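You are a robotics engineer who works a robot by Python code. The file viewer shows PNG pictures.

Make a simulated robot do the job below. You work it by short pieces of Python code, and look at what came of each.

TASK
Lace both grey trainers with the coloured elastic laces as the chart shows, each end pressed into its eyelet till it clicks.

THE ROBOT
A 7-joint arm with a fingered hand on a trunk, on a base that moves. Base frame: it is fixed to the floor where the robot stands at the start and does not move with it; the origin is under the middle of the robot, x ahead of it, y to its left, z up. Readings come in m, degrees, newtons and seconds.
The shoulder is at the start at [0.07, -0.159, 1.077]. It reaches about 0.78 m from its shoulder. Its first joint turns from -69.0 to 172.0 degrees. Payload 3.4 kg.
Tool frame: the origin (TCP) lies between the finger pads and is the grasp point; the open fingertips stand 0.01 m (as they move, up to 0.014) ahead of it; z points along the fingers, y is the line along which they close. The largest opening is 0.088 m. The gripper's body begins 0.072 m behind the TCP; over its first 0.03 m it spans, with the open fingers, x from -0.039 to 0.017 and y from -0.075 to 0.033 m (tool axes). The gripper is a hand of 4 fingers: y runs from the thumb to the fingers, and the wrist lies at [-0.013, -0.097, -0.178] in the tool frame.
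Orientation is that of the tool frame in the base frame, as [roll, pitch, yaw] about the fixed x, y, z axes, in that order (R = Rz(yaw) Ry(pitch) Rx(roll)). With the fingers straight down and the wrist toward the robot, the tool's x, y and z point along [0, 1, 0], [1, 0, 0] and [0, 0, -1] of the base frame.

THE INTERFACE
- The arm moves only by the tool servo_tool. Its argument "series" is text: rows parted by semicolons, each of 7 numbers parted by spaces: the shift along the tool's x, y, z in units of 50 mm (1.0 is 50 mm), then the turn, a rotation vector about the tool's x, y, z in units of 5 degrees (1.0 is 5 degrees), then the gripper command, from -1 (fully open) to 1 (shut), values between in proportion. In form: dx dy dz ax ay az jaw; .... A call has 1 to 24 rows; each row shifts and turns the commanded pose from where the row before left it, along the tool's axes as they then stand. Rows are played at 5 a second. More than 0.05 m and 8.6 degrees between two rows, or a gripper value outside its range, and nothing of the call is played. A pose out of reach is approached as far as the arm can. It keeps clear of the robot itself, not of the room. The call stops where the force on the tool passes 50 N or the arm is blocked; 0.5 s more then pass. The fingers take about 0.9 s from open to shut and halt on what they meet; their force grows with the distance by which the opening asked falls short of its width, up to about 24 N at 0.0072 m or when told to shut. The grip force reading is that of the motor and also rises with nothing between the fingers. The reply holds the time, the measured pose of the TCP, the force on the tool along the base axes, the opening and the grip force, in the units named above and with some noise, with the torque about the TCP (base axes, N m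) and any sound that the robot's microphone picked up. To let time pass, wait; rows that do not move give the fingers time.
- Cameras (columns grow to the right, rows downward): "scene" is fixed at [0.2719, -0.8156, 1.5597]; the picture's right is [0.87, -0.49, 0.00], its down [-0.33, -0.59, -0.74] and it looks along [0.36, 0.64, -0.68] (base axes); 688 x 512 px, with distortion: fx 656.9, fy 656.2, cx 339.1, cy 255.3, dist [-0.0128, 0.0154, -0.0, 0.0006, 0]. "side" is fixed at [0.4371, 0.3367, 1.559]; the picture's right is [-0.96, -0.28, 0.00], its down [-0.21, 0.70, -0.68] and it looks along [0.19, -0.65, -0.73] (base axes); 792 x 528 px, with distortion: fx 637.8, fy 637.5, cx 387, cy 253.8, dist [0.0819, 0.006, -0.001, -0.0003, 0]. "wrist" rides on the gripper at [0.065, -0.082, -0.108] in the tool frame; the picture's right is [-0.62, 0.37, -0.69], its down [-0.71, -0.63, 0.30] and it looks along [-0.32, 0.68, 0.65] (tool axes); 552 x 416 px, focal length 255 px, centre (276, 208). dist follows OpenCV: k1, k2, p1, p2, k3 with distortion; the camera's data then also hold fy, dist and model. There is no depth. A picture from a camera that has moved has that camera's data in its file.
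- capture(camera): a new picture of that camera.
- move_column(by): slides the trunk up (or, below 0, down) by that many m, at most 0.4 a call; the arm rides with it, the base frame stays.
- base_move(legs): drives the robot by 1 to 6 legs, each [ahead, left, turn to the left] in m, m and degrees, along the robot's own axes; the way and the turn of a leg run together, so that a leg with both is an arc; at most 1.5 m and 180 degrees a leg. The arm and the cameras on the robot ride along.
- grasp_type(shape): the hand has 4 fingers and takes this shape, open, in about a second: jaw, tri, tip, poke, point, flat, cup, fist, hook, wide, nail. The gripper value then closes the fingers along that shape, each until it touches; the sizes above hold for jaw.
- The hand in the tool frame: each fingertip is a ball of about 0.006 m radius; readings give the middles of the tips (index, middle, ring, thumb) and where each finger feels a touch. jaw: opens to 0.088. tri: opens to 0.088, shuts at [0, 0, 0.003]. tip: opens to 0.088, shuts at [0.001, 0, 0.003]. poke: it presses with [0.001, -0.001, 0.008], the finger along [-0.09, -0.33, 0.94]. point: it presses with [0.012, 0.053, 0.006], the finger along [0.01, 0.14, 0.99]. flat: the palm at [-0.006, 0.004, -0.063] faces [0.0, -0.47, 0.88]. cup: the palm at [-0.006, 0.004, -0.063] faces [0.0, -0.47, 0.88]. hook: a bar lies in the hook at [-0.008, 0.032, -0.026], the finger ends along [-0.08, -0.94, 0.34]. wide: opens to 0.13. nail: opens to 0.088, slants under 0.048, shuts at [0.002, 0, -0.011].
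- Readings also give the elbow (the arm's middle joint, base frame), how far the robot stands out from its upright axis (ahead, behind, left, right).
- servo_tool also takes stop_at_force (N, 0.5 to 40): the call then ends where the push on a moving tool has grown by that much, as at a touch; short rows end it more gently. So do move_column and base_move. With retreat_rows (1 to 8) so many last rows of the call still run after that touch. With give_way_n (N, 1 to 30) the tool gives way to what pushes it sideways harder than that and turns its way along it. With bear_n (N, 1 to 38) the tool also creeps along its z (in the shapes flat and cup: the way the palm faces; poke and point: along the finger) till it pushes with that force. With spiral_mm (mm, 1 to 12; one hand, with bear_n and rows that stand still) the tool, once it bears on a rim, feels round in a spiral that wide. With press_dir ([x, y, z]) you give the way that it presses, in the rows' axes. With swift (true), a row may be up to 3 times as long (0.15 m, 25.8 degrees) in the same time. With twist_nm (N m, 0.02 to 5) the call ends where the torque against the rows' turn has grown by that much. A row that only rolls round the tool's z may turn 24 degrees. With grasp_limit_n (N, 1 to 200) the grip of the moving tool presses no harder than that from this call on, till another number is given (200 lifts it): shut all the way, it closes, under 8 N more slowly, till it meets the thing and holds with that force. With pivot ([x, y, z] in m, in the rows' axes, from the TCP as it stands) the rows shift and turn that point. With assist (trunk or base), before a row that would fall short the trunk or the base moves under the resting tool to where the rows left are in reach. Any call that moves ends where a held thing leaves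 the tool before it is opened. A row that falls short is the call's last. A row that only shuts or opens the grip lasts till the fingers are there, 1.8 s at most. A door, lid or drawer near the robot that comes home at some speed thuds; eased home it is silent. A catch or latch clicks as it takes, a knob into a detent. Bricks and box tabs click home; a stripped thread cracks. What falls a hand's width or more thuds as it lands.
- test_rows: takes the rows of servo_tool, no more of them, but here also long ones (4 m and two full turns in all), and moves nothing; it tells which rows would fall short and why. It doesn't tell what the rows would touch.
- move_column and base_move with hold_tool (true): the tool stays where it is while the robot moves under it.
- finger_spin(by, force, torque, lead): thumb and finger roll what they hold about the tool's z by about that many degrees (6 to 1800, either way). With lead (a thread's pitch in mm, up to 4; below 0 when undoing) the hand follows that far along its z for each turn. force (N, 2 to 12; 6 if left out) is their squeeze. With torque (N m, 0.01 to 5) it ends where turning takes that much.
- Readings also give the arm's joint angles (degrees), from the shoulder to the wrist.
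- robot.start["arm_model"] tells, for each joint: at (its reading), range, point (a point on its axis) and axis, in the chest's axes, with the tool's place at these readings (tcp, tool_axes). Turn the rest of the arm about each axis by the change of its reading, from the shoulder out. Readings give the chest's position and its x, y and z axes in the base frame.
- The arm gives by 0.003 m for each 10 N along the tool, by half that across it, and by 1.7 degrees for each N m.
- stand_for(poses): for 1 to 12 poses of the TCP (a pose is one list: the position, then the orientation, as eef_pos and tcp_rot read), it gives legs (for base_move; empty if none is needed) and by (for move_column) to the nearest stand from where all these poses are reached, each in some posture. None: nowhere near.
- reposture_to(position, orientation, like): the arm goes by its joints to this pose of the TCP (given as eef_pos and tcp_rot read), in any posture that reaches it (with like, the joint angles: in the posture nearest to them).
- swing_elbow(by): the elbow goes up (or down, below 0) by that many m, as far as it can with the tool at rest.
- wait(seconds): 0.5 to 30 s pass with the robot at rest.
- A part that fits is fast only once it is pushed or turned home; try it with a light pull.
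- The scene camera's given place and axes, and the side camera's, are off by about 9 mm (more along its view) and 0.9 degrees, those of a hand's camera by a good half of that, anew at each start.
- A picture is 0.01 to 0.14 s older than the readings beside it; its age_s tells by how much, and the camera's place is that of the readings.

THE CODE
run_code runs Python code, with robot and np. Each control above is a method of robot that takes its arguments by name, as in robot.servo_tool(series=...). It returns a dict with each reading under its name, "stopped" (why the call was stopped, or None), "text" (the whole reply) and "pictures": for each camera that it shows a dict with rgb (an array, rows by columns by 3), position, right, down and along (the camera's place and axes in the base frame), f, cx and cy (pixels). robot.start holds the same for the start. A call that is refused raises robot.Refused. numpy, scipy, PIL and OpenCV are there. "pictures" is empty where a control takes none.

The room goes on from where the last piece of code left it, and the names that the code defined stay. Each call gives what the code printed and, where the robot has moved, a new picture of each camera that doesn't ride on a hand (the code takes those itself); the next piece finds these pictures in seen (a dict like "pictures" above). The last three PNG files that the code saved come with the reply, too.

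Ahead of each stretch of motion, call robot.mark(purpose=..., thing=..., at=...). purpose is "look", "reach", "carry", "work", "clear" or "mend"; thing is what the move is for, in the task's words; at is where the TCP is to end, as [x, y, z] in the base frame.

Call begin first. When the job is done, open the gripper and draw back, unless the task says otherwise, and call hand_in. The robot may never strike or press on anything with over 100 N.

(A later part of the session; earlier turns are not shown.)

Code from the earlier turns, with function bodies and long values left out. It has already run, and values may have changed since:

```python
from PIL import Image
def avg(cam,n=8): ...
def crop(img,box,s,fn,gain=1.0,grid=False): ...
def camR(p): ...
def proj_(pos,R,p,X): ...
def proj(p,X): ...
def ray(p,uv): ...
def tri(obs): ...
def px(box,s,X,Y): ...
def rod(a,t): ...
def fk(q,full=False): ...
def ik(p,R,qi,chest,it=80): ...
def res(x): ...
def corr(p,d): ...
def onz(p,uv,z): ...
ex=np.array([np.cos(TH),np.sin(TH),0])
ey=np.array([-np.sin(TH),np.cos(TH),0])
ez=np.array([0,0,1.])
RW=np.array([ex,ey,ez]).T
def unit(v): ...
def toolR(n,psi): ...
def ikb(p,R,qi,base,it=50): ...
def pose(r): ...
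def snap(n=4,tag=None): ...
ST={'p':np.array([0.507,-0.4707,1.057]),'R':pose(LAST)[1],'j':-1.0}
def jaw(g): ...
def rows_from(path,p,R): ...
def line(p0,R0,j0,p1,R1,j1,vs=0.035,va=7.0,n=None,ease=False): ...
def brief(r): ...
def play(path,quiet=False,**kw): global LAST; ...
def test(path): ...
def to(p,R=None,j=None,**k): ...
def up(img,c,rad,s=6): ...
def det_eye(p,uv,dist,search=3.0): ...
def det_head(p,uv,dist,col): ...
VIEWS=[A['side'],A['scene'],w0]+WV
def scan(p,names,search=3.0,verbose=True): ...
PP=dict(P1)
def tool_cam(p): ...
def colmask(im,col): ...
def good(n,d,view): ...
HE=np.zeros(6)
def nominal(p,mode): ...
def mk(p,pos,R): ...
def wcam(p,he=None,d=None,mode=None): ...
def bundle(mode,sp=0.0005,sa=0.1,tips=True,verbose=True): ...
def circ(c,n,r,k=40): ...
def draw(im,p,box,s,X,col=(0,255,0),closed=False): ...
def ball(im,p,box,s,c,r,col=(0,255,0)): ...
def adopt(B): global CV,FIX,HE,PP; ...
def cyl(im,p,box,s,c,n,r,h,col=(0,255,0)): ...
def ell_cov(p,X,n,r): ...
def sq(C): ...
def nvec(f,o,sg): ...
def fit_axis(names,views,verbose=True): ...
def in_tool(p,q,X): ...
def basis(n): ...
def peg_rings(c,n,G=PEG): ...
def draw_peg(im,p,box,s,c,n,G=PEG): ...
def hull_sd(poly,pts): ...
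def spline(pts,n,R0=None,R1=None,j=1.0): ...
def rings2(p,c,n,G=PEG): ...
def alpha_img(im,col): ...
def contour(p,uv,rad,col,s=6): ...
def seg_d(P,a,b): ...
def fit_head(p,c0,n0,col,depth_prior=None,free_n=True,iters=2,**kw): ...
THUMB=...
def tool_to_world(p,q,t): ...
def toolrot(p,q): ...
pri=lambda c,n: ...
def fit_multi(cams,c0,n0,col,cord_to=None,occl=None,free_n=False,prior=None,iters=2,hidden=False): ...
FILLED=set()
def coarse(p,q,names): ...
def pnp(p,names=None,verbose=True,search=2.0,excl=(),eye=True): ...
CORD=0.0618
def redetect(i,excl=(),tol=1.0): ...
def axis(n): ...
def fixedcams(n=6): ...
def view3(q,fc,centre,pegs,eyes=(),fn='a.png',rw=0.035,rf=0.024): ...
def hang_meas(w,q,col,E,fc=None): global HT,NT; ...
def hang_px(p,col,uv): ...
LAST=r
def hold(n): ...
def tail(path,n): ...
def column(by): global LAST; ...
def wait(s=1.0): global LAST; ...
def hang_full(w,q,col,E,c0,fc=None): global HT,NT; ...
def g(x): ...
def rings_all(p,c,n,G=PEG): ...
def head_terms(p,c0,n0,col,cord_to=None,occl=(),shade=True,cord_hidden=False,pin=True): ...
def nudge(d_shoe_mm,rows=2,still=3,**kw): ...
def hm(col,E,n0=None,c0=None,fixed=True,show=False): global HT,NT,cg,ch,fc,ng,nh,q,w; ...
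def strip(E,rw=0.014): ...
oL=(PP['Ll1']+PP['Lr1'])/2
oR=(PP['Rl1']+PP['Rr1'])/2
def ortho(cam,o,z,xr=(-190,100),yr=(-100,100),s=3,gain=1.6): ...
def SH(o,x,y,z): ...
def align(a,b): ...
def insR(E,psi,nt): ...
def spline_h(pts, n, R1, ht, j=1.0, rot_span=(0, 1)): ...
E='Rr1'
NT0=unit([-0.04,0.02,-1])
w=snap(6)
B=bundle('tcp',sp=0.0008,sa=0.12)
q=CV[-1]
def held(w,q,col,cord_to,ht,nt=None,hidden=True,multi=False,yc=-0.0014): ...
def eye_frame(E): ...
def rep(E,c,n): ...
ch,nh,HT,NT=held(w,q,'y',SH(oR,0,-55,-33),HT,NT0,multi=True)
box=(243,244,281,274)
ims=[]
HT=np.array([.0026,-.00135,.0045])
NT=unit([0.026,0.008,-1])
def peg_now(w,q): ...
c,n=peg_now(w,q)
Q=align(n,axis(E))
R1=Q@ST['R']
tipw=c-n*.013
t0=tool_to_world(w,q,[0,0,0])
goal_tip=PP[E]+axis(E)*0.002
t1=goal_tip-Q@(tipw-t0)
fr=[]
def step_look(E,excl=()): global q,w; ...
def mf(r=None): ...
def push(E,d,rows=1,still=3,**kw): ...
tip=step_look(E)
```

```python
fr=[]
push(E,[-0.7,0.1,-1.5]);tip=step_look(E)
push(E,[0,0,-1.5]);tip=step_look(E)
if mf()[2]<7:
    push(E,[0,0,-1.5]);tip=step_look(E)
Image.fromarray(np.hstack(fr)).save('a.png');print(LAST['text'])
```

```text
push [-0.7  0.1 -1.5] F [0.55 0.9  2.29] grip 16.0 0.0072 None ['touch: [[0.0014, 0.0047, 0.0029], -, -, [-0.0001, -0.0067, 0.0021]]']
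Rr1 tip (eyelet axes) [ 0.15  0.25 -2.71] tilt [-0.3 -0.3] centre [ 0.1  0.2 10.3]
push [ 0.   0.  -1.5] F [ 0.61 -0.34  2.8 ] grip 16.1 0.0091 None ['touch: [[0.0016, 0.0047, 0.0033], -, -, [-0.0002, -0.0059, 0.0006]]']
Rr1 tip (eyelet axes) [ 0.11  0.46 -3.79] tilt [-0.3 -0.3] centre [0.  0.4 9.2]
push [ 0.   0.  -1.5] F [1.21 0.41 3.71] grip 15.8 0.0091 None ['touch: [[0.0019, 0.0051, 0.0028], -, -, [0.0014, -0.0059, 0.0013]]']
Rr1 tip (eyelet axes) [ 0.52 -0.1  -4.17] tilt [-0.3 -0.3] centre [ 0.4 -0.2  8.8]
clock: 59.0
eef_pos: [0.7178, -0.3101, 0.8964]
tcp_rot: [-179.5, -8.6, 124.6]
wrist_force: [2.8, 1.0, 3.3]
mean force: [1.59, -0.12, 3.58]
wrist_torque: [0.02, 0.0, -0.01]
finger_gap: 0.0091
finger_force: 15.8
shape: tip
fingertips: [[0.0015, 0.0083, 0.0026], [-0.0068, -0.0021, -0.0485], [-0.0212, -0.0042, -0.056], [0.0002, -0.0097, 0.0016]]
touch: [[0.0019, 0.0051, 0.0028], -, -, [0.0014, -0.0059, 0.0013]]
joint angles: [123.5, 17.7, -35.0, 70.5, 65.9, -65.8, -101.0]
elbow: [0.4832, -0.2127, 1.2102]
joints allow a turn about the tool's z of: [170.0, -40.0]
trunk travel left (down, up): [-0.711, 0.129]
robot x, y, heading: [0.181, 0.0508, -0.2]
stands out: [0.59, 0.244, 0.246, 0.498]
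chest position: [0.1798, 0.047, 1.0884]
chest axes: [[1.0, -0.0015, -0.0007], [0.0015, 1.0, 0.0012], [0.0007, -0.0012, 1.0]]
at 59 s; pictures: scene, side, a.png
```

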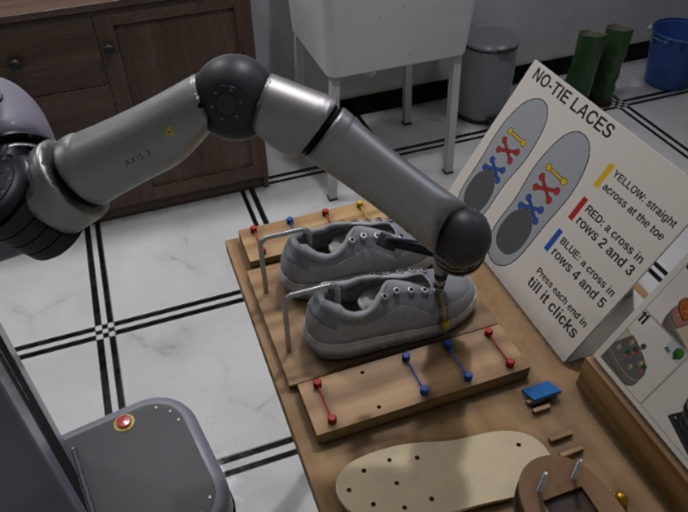

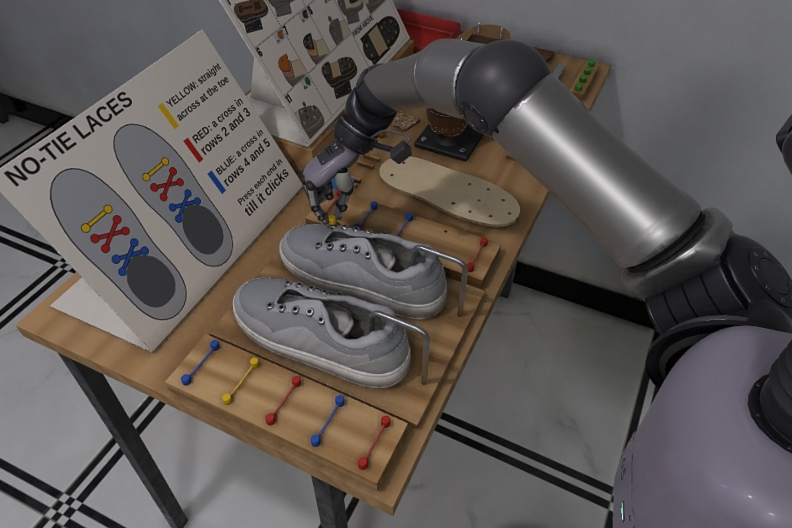

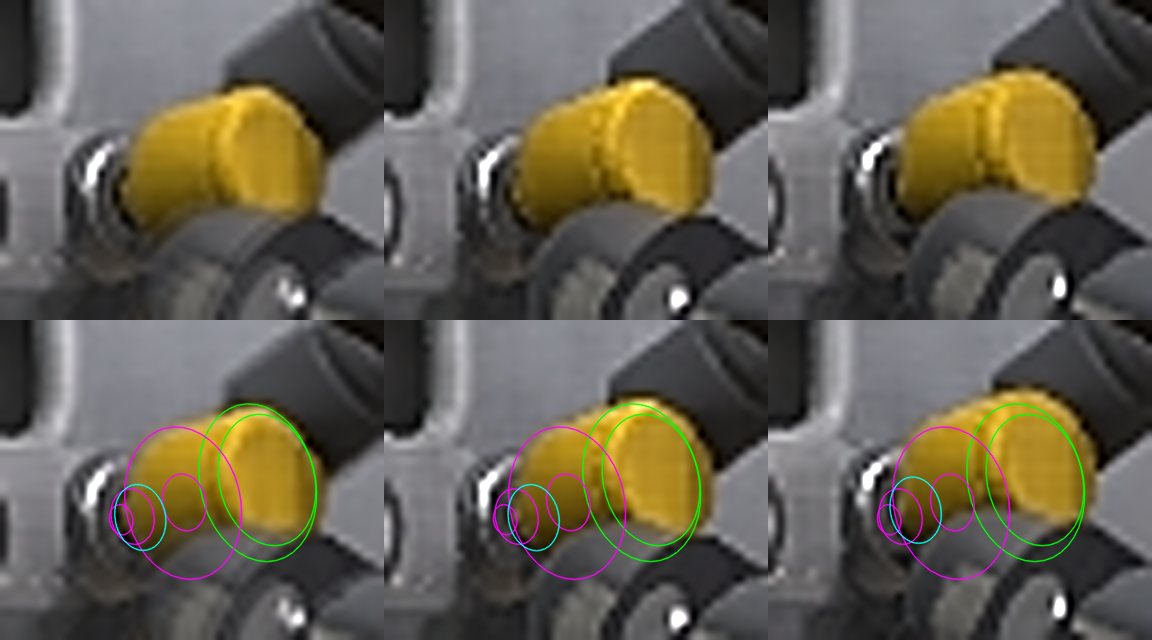

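```python
fr=[]
def extra(r):
    skip=('clock','eef_pos','tcp_rot','wrist_force','finger_gap','finger_force','joint','shape','fingertips','elbow','trunk travel','robot x','stands out','chest','wrist_torque','touch','mean force')
    return [l for l in r['text'].split('\n') if not l.startswith(skip)]
for i in range(4):
    r=push(E,[0.2,0,-1.5]);tip=step_look(E);print(extra(r))
    if extra(r) or mf()[2]>11: break
Image.fromarray(np.hstack(fr)).save('a.png')
```

```text
push [ 0.2  0.  -1.5] F [ 0.92 -0.35  4.12] grip 15.7 0.0092 None ['touch: [[0.0024, 0.0054, 0.0031], -, -, [0.0024, -0.0049, 0.0012]]']
Rr1 tip (eyelet axes) [ 1.15 -0.32 -4.57] tilt [-0.3 -0.3] centre [ 1.1 -0.4  8.4]
[]
push [ 0.2  0.  -1.5] F [ 0.37 -1.04  6.66] grip 15.9 0.0092 None ['touch: [[0.0033, 0.0047, 0.0028], -, -, [0.0019, -0.005, 0.0014]]']
Rr1 tip (eyelet axes) [ 1.6  -0.4  -5.78] tilt [-0.3 -0.3] centre [ 1.5 -0.5  7.2]
[]
push [ 0.2  0.  -1.5] F [ 1.33 -0.37  6.44] grip 15.9 0.0073 None ['touch: [[0.0032, 0.0053, 0.0032], -, -, [0.0012, -0.0059, 0.0017]]']
Rr1 tip (eyelet axes) [ 1.55 -0.02 -6.7 ] tilt [-0.4 -0.3] centre [ 1.5 -0.1  6.3]
[]
push [ 0.2  0.  -1.5] F [1.83 1.09 6.32] grip 16.0 0.0071 None ['touch: [[0.0023, 0.0041, 0.0029], -, -, [-0.0009, -0.0055, 0.0016]]']
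Rr1 tip (eyelet axes) [ 1.65  0.43 -8.18] tilt [-0.4 -0.3] centre [1.6 0.4 4.8]
[]
at 63 s; pictures: scene, side, a.png
```

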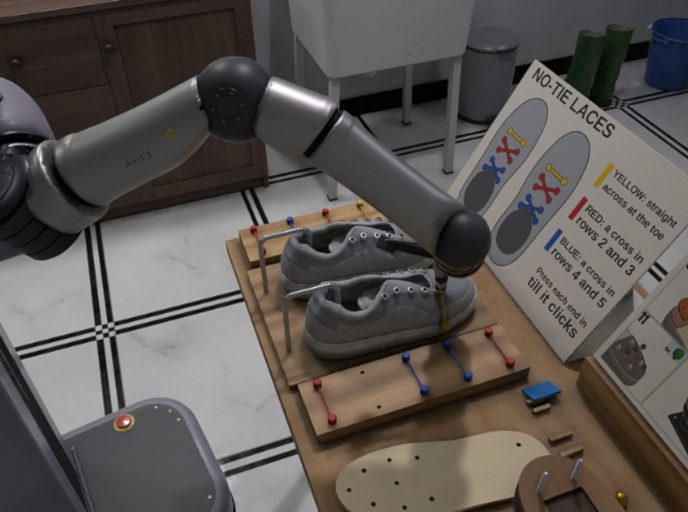

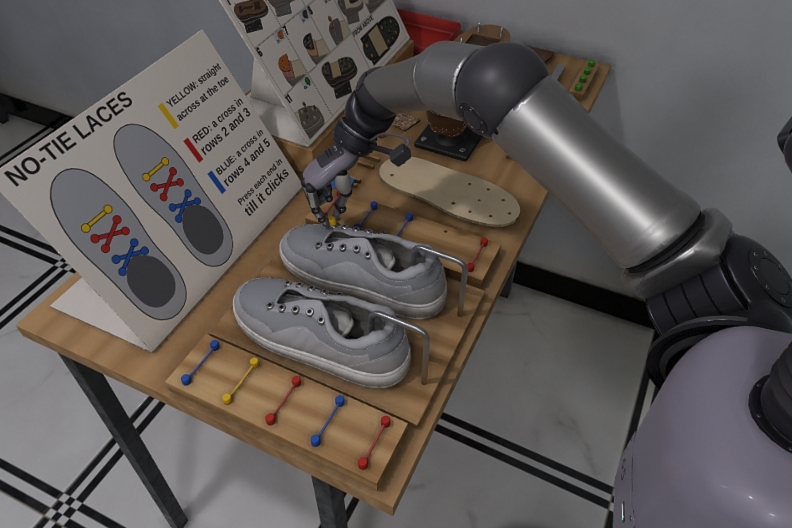

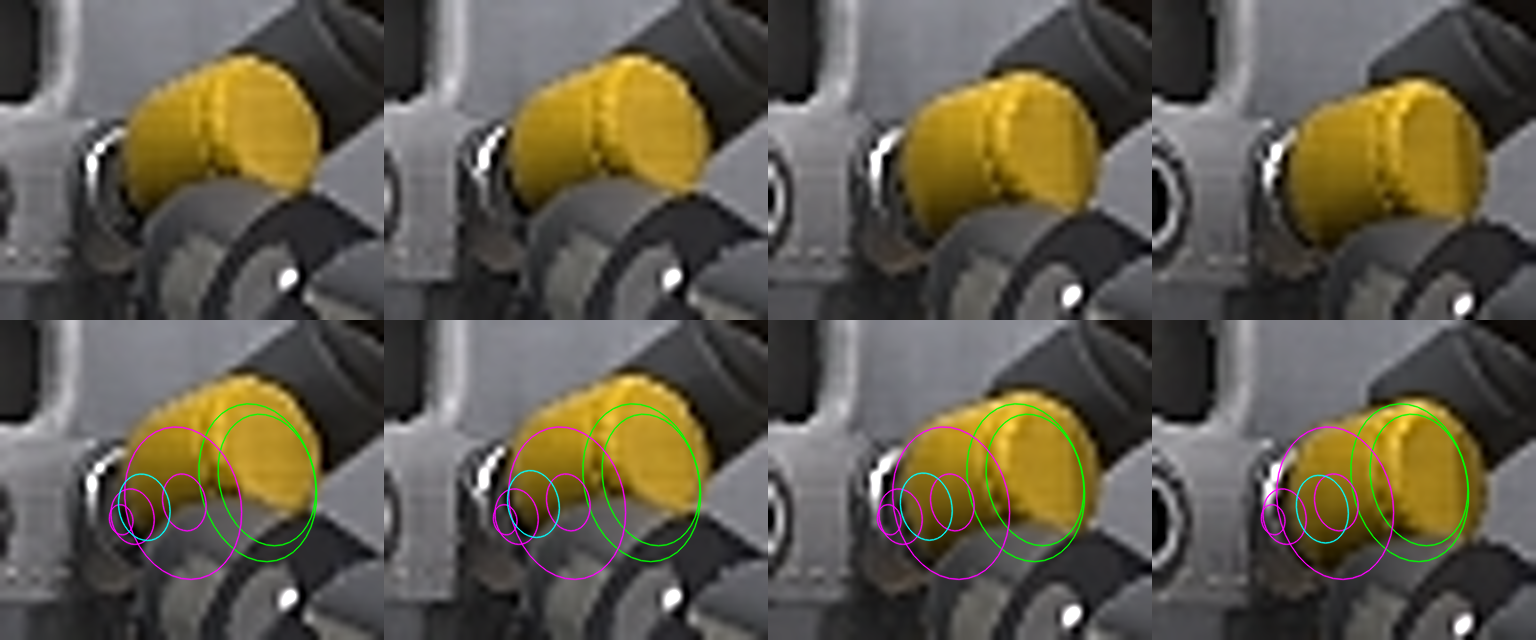

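```python
fr=[]
for i in range(3):
    r=push(E,[-0.1,0,-1.5]);tip=step_look(E);print(extra(r))
    if extra(r) or mf()[2]>11: break
Image.fromarray(np.hstack(fr)).save('a.png');print(r['text'])
```

```text
push [-0.1  0.  -1.5] F [0.87 0.69 5.93] grip 15.7 0.0071 None ['touch: [[0.0027, 0.0036, 0.0028], -, -, [-0.0003, -0.0055, 0.0001]]', 'heard: snap']
Rr1 tip (eyelet axes) [ 1.39  0.79 -9.98] tilt [-0.4 -0.3] centre [1.3 0.7 3. ]
['heard: snap']
clock: 63.5
eef_pos: [0.7175, -0.3084, 0.8892]
tcp_rot: [-179.6, -8.6, 124.7]
wrist_force: [2.7, -0.2, 6.6]
mean force: [1.51, 0.02, 5.84]
wrist_torque: [0.01, -0.02, 0.01]
finger_gap: 0.0071
finger_force: 15.7
shape: tip
fingertips: [[0.0025, 0.0069, 0.0033], [-0.0068, -0.0021, -0.0485], [-0.0212, -0.0042, -0.056], [-0.0027, -0.0081, 0.0009]]
touch: [[0.0027, 0.0036, 0.0028], -, -, [-0.0003, -0.0055, 0.0001]]
joint angles: [122.8, 18.0, -34.4, 70.4, 66.1, -65.2, -101.5]
elbow: [0.4789, -0.2118, 1.211]
joints allow a turn about the tool's z of: [170.0, -40.0]
trunk travel left (down, up): [-0.711, 0.129]
robot x, y, heading: [0.181, 0.0508, -0.2]
stands out: [0.59, 0.244, 0.246, 0.497]
chest position: [0.1806, 0.0477, 1.0885]
chest axes: [[1.0, -0.0015, -0.0003], [0.0015, 1.0, 0.0009], [0.0003, -0.0009, 1.0]]
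heard: snap
at 64 s; pictures: scene, side, a.png
```

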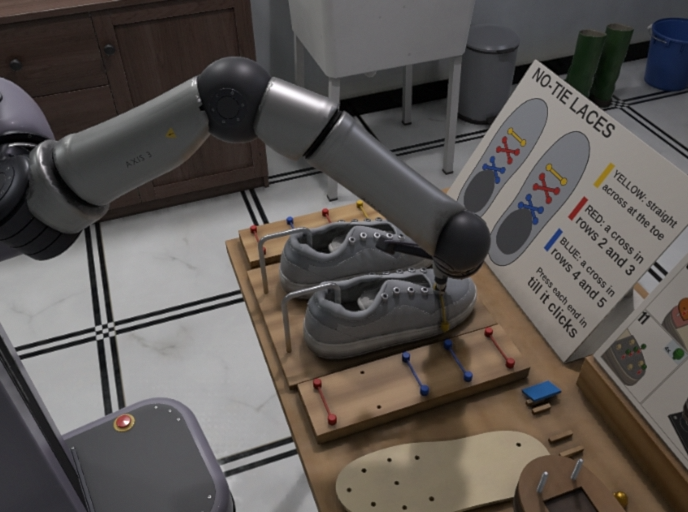

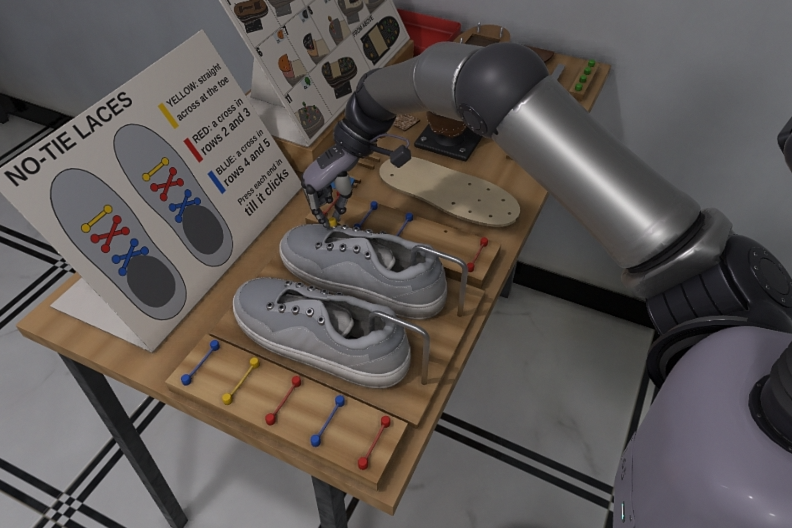

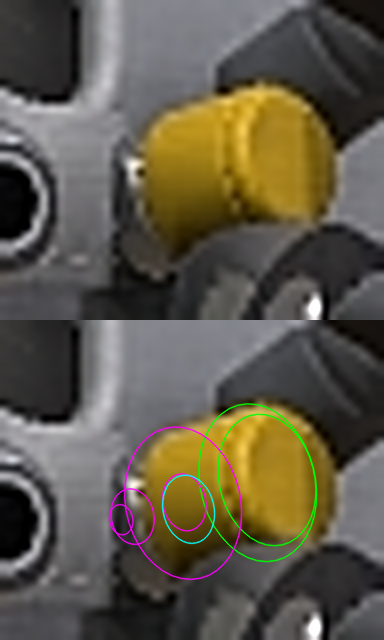

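```python
fr=[]
r=push(E,[0,0,6.0],rows=3);tip=step_look(E);print(extra(r))
if (mf()@eye_frame(E))[2]>-1.2:
    r=push(E,[0,0,1.5]);tip=step_look(E);print(extra(r))
c,n,bi,f,co=fit_head(q,PP[E]+axis(E)*.005,axis(E),'y',lambda c,n:((c-n*.005-PP[E])@eye_frame(E))[:2]/0.0003,occl=[THUMB]);rep(E,c,n)
Image.fromarray(np.hstack(fr)).save('a.png')
fc=fixedcams(8)
view3(q,fc,SH(oR,0,-56,-47),[],[],fn='b.png',rw=0.04,rf=0.03)
```

```text
push [0. 0. 6.] F [ 0.42  1.53 -1.71] grip 16.1 0.0063 None ['touch: [[0.0017, 0.0052, 0.0034], -, -, [-0.0005, -0.0058, 0.0014]]']
Rr1 tip (eyelet axes) [ 1.15  0.66 -8.3 ] tilt [-0.2 -0.3] centre [1.1 0.6 4.7]
[]
Rr1 tip (eyelet axes) [ 0.64  0.54 -6.16] tilt [-4.6 -2.1] centre [-0.4  0.1  6.8]
at 67 s; pictures: scene, side, a.png, b.png
```

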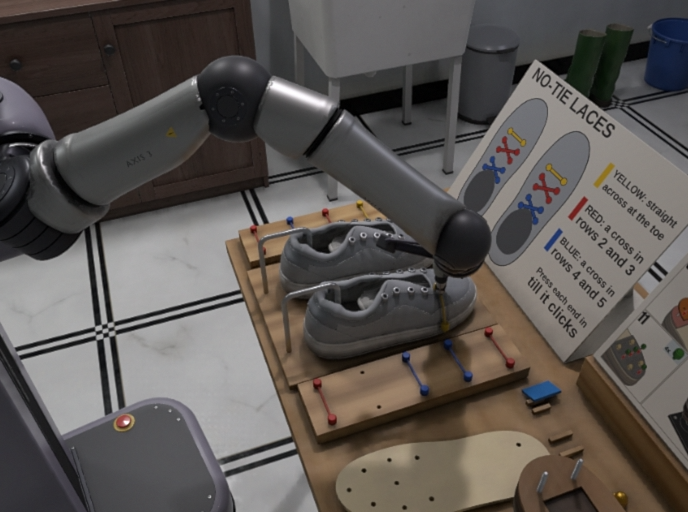

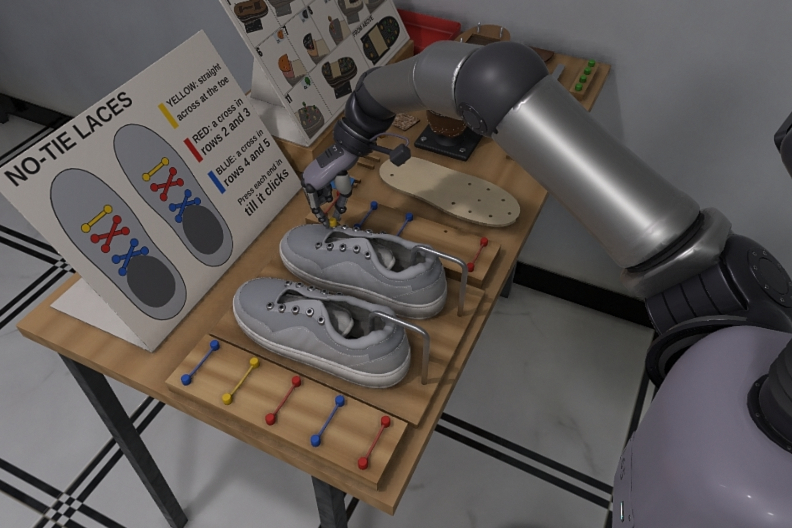

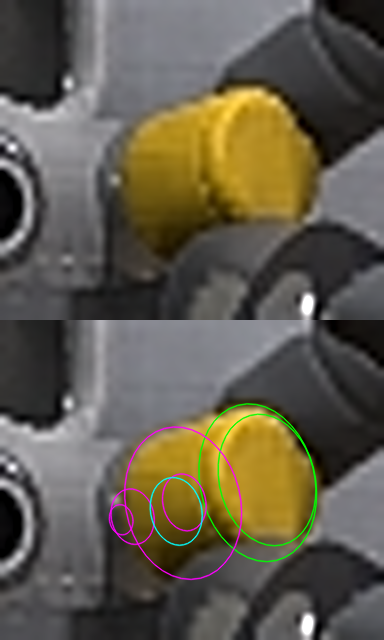

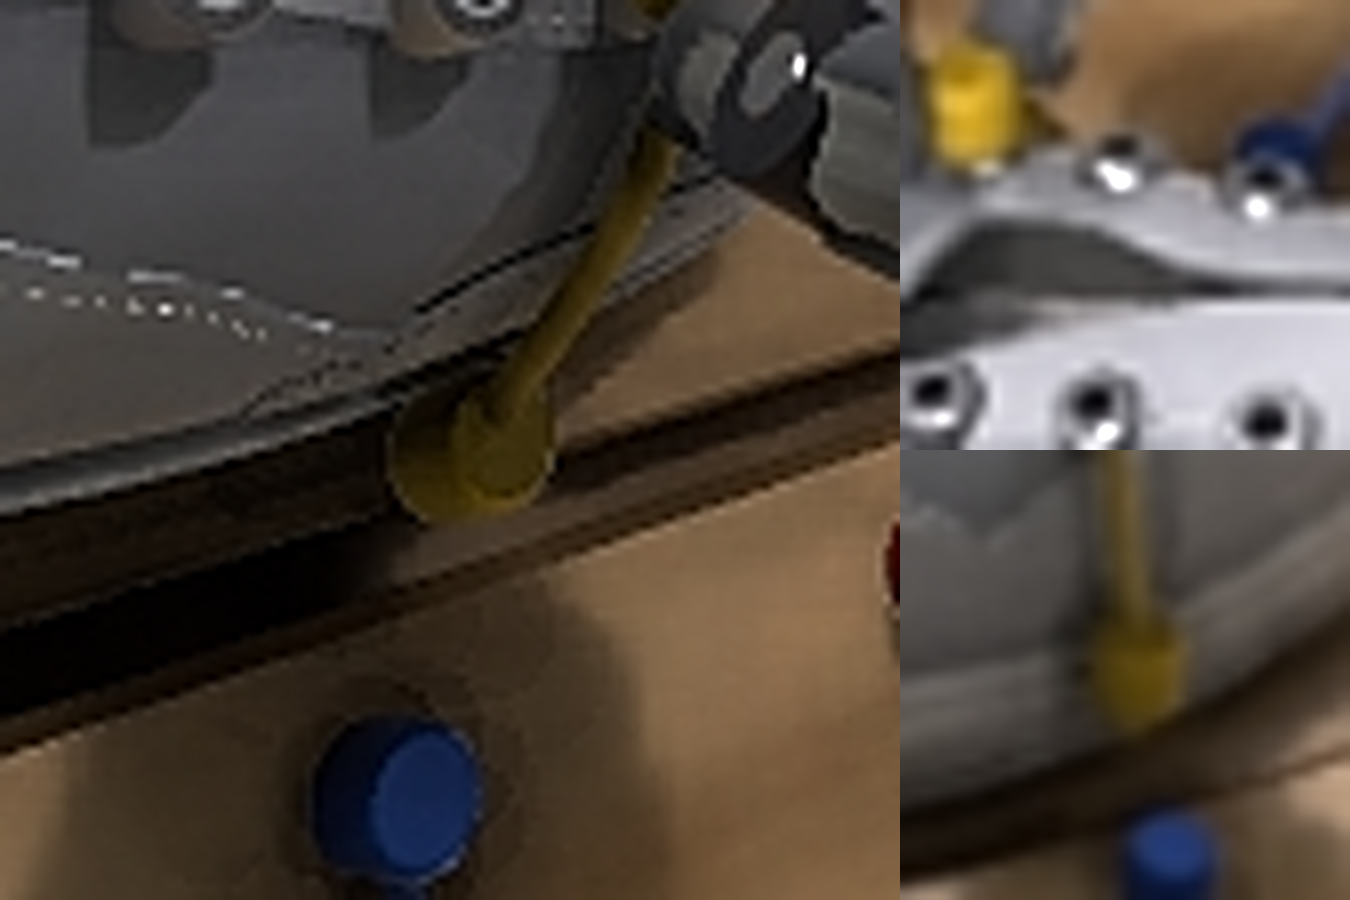

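```python
FILLED.add('Rr1')
def find_free(q,col,E,sg):
    # the free end lies on a circle of the cord's length about the seated head, beside the outer wall
    A_=PP[E]+axis(E)*0.0055;o=oR if E[0]=='R' else oL
    g=A_.copy();dy=(sg*0.055-((A_-o)@ey));g=A_+ey*dy-ez*np.sqrt(CORD**2-dy**2)
    uv=proj(q,g)[0];dist=((g-q['position'])@camR(q))[2];dd=det_head(q,uv,dist,col)
    o_,d_=ray(q,dd['c']);ts=np.linspace(0.05,0.35,3001);X=o_+np.outer(ts,d_);L=np.linalg.norm(X-A_,axis=1)-CORD
    k=np.nonzero(L[:-1]*L[1:]<0)[0]
    c=X[k[np.argmin(np.linalg.norm(X[k]-g,axis=1))]] if len(k) else X[np.argmin(L)]
    return c,A_
w=snap(10);q,d=pnp(w,verbose=True)
c0,A_=find_free(q,'y','Rr1',-1);print((c0-oR)@RW*1000)
for n0 in (ez,nvec(6,6,1),nvec(-6,-6,1)):
    cf,nf,bi,fs=fit_multi([q,fc[1]],c0,n0,'y',cord_to=A_,free_n=True,iters=3)
    print((cf-oR)@RW*1000,np.degrees(nf@RW)[:2],np.linalg.norm(cf-A_),[round(float((2*(np.sqrt(1+f(cf,nf,b)**2)-1)).sum())) for f,b in zip(fs,bi)])
view3(q,fc,cf,[(cf,nf)],[],fn='b.png',rw=0.02,rf=0.02)
```

```text
pnp mm [-0.73  0.29 -0.38] deg [-0.14  0.09  0.09] Ll1:0.2 Lr1:0.0 Lr2:0.0 Lr3:0.1 Lr4:0.2 Rl1:0.1 Rl2:0.1 Rl3:0.1 Rl4:0.1 Rl5:0.0 Rr2:0.0 Rr3:0.1 Rr4:0.0 Rr5:0.0 hLdl:0.3 hLel:0.4 hRdl:0.0 hRel:0.1
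[  1.8836 -56.9284 -45.9341]
[  1.7478 -56.1294 -45.8042] [ 8.6211 -0.6206] 0.06124907487932502 [229, 58]
[  1.7476 -56.1294 -45.8041] [ 8.6252 -0.6171] 0.06124901688503138 [229, 58]
[  1.7481 -56.1293 -45.8044] [ 8.6169 -0.6244] 0.06124916862934695 [229, 58]
at 67 s; pictures: b.png
```

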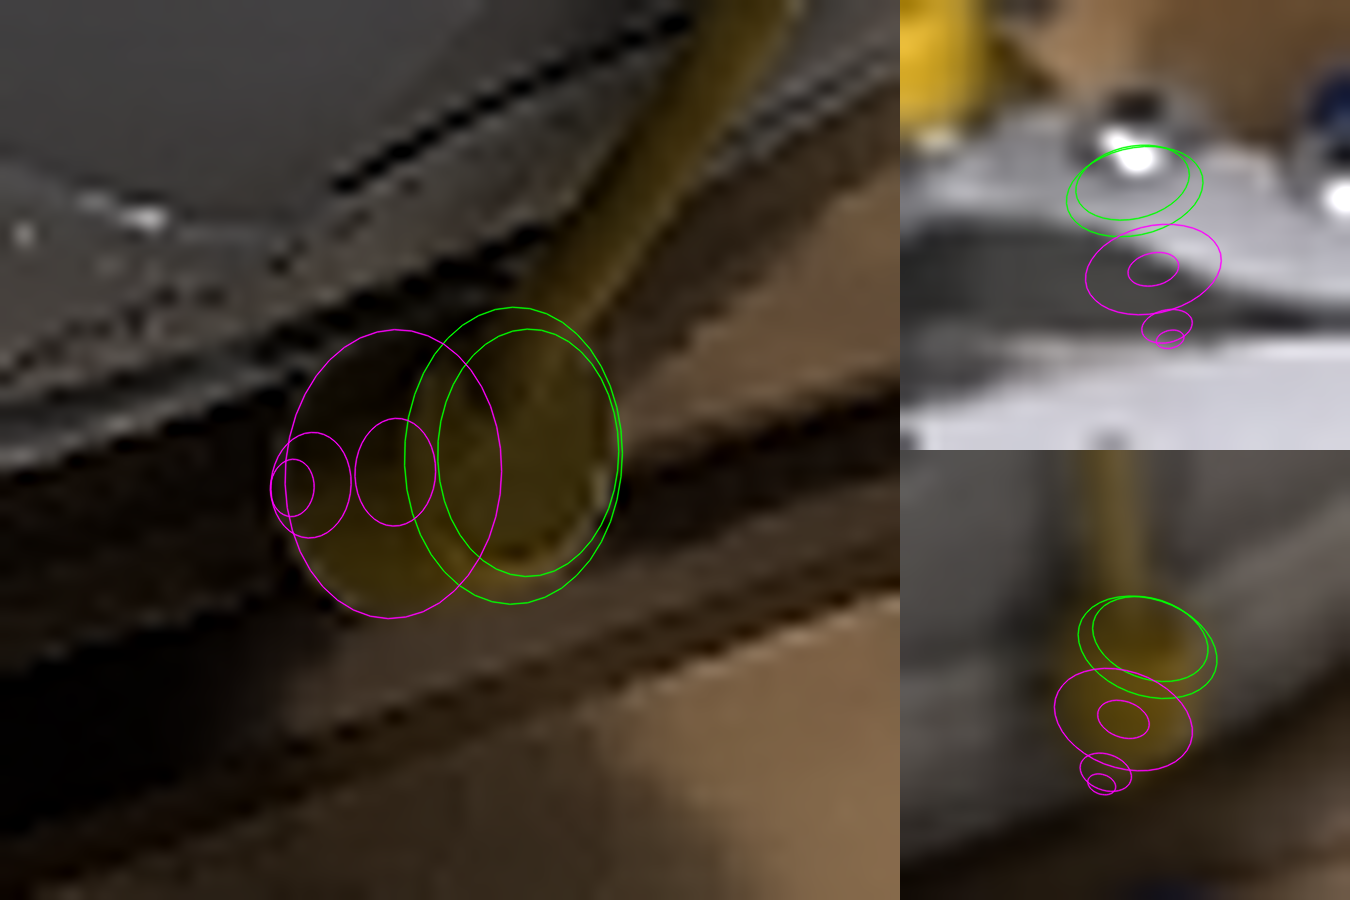

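```python
CP=np.array([0.0020,-0.0010,0.0026])
def wallR(sg,psi,lean=18):
    # fingers down, pinch along the wall, hand leaning away from the trainer
    t=np.cos(np.radians(psi))*ex+np.sin(np.radians(psi))*ey;out=sg*np.cross(ez,t)
    return toolR(ez*np.cos(np.radians(lean))+out*np.sin(np.radians(lean)),psi)
def cur_bias(): return tool_to_world(w,q,[0,0,0])-ST['p']
def spline_j(pts,n,R1,j0,j1,rot_span=(0,1)):
    out=spline_h(pts,n,R1,np.zeros(3),1.0,rot_span)
    return [(p_,R_,j0+(j1-j0)*min(1,(i+1)/n*1.5)) for i,(p_,R_,_) in enumerate(out)]
Rg=wallR(-1,6);gp=cf+0.002*ez-Rg@CP;bias=np.array([-0.0003,0.002,0.0025])
p=ST['p'].copy();R=ST['R'];n_=axis(E)
robot.mark(purpose='clear',thing='yellow lace: seated end',at=list(p+n_*0.012))
play([(p-n_*0.0015,R,jaw(.021)),(p-n_*0.0015,R,jaw(.021))])
robot.mark(purpose='reach',thing='yellow lace: free end',at=list(gp))
pre=gp-Rg[:,2]*0.018-bias
path=tail(spline_j([ST['p'],p+n_*0.012,SH(oR,2,-45,22),SH(oR,2,-64,-2),pre],12,Rg,jaw(.021),jaw(.024),(0.2,0.95)),1);print(test(path))
play(path)
w=snap(8);q,d=pnp(w);fc=fixedcams(8)
crop(w['rgb'],(0,0,552,416),2.5,'a.png',1.6)
view3(q,fc,cf,[(cf,ez)],[],fn='b.png',rw=0.03,rf=0.03)
```

```text
clock=67.8 pos=[0.7185, -0.3094, 0.8905] rot=[-179.5, -8.7, 124.6] force=[0.2, -0.3, -0.1] gap=0.0214 force=0.1 joint angles=[123.0, 18.0, -34.5, 70.3, 65.7, -65.4, -101.0] | stopped: None | joints allow a turn about the tool's z of: [170.0, -40.0]
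every row is in reach
fingertips at the last pose, as now bent (base frame): [[0.724, -0.349, 0.855], [0.703, -0.369, 0.899], [0.7, -0.384, 0.899], [0.691, -0.348, 0.855]]
clock=70.8 pos=[0.7104, -0.3499, 0.858] rot=[-180.0, -18.2, 85.7] force=[0.2, 0.3, 0.6] gap=0.0228 force=0.0 joint angles=[124.9, 21.9, -34.9, 81.9, 82.1, -48.0, -86.6] | stopped: None | joints allow a turn about the tool's z of: [130.0, -60.0]
pnp mm [-1.15  0.64 -0.19] deg [-0.11 -0.02  0.12] Rl1:0.1 Rl2:0.1 Rl3:0.1 Rl4:0.1 Rr2:0.1 Rr3:0.0 Rr4:0.1 Rr5:0.1 hRdr:0.2
at 71 s; pictures: scene, side, a.png, b.png
```

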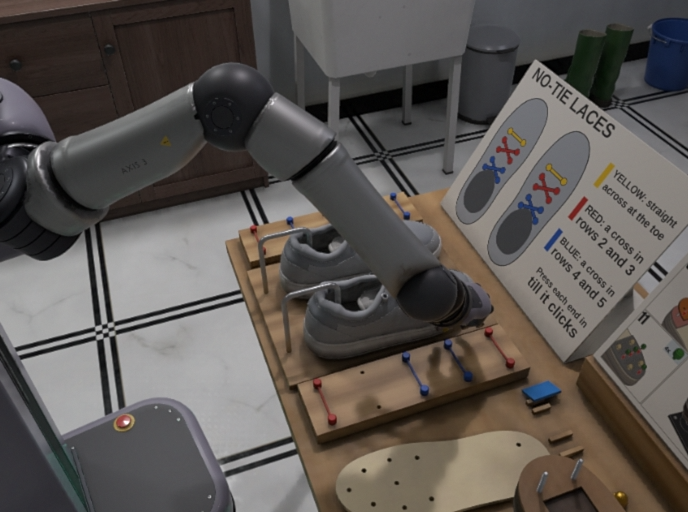

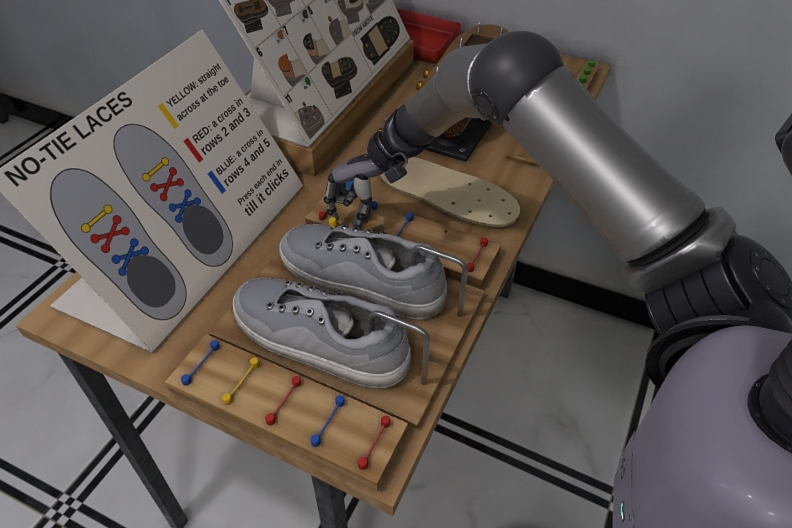

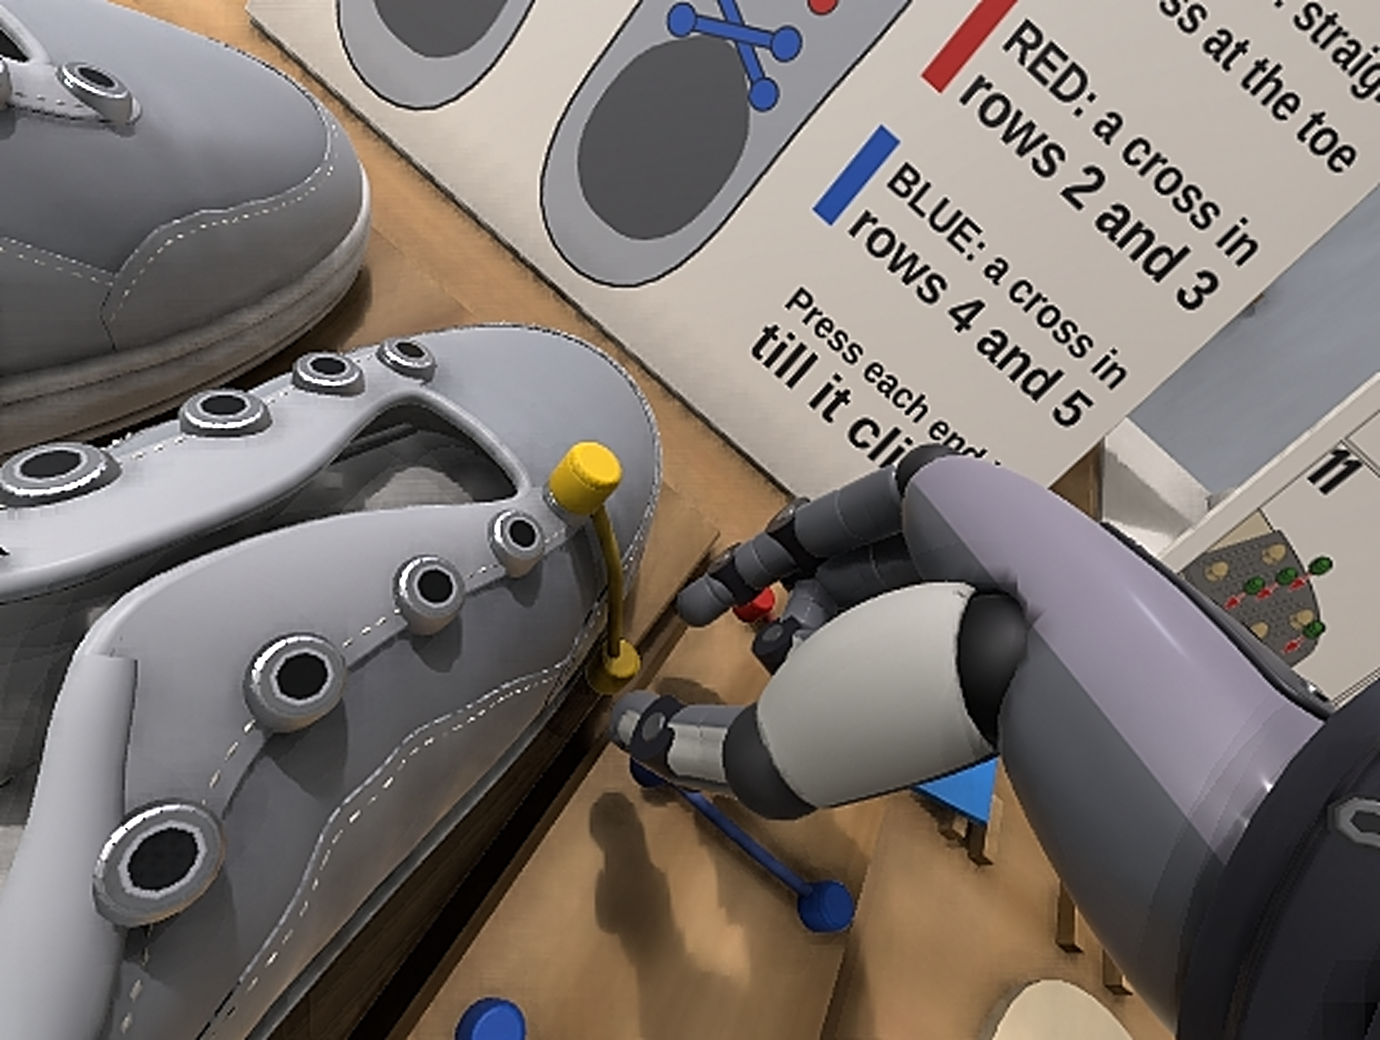

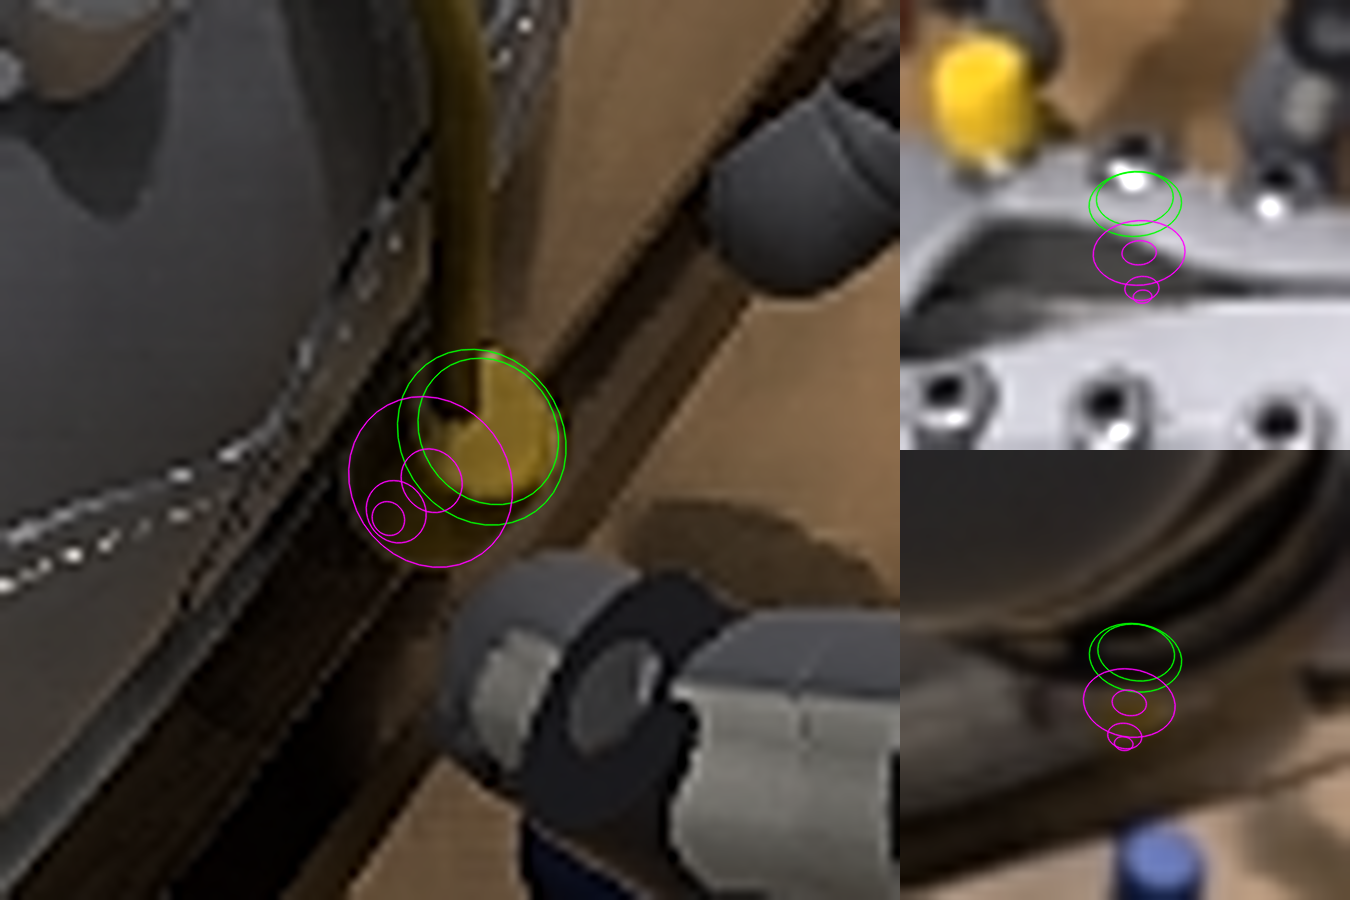

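```python
def cost_of(fs,c,n,bi): return [round(float((2*(np.sqrt(1+f(c,n,b)**2)-1)).sum())) if f else None for f,b in zip(fs,bi)]
c,n,bi,fs=fit_multi([q,fc[0]],PP['Rr1']+axis('Rr1')*.0055,axis('Rr1'),'y',cord_to=cf,free_n=True,hidden=True);rep('Rr1',c,n);SEAT={'Rr1':c}
view3(q,fc,c,[(c,n)],['Rr1'],fn='b.png',rw=0.02,rf=0.02)
VIEWS.append(w);B=bundle('tcp',sp=0.0008,sa=0.12,verbose=False);adopt(B);q=CV[-1];print(HE*1000)
for n_ in ('Rr2','Rr3','Rr4','Rr5','Rl1','Rl2','Rl3','Rl4'): fit_axis([n_],[len(VIEWS)-1]); fit_axis([n_],range(len(VIEWS)))
cf2,nf,bi,fs=fit_multi([q],cf,ez,'y',cord_to=c,free_n=False,prior=lambda cc,n:(cc-cf)/0.001);print((cf2-oR)@RW*1000)
def approach_grasp(c,n,j_open=None,extra=np.zeros(3)):
    Rt=toolrot(w,q);t0=tool_to_world(w,q,[0,0,0]);dl=c+0.002*n-(t0+Rt@CP)+extra;print('to go (tool)',np.round(Rt.T@dl*1000,1))
    p=ST['p'].copy();R=ST['R'];ax=Rt[:,2]*(Rt[:,2]@dl);lat=dl-ax
    return [(p+lat*a+ax*b,R,ST['j']) for a,b in ((.7,.3),(1,.65),(1,.9),(1,1))]
path=approach_grasp(cf2,ez);play(tail(path,2))
w=snap(6);q,d=pnp(w);print('head in tool',in_tool(w,q,cf2+.002*ez)*1000)
view3(q,[],cf2,[(cf2,ez)],[],fn='a.png',rw=0.03)
```

```text
Rr1 tip (eyelet axes) [-0.39  0.01 -7.35] tilt [ 2.9 -0.1] centre [ 0.3 -0.   5.6]
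[ -2.669   -5.6885  -6.0893  -2.0048  -4.0554 -15.1418]
['Rr2'] [ 5.61 13.77  2.57] rms 0.017 1
['Rr2'] [ 5.65 12.17  2.56] rms 0.091 9
['Rr3'] [ 3.59 14.52  2.59] rms 0.022 1
['Rr3'] [ 5.69 15.59  2.57] rms 0.076 9
['Rr4'] [-2.59 21.72  2.65] rms 0.037 1
['Rr4'] [ 3.54 21.56  2.64] rms 0.107 9
['Rr5'] [ 5.23 25.2   2.69] rms 0.046 1
['Rr5'] [ 8.97 21.59  2.66] rms 0.132 7
['Rl1'] [14.16  6.05  2.65] rms 0.038 1
['Rl1'] [12.95  5.27  2.69] rms 0.116 7
['Rl2'] [ 7.45 13.52  2.65] rms 0.039 1
['Rl2'] [ 5.43 13.56  2.65] rms 0.091 7
['Rl3'] [ 7.33 18.27  2.7 ] rms 0.051 1
['Rl3'] [ 5.9  17.23  2.69] rms 0.128 6
['Rl4'] [ 3.28 22.8   2.7 ] rms 0.051 1
['Rl4'] [ 2.97 22.57  2.7 ] rms 0.079 5
[  2.3259 -56.1732 -45.9725]
to go (tool) [ 0.6 -0.3 18.6]
clock=72.1 pos=[0.7085, -0.3434, 0.8399] rot=[-180.0, -18.1, 85.8] force=[0.2, 0.2, 0.3] gap=0.0228 force=0.1 joint angles=[123.0, 22.0, -33.5, 82.6, 84.8, -46.9, -89.4] | stopped: None | mean force: [-0.12, 0.01, -0.32] / joints allow a turn about the tool's z of: [140.0, -60.0]
pnp mm [0.3  0.78 0.78] deg [ 0.01 -0.    0.07] Rl1:0.0 Rl2:0.0 Rl3:0.1 Rl4:0.1 Rr2:0.0 Rr3:0.0 Rr4:0.0 Rr5:0.0 hRdr:0.0
head in tool [ 1.5571 -0.0863  2.8257]
at 72 s; pictures: scene, side, b.png, a.png
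```

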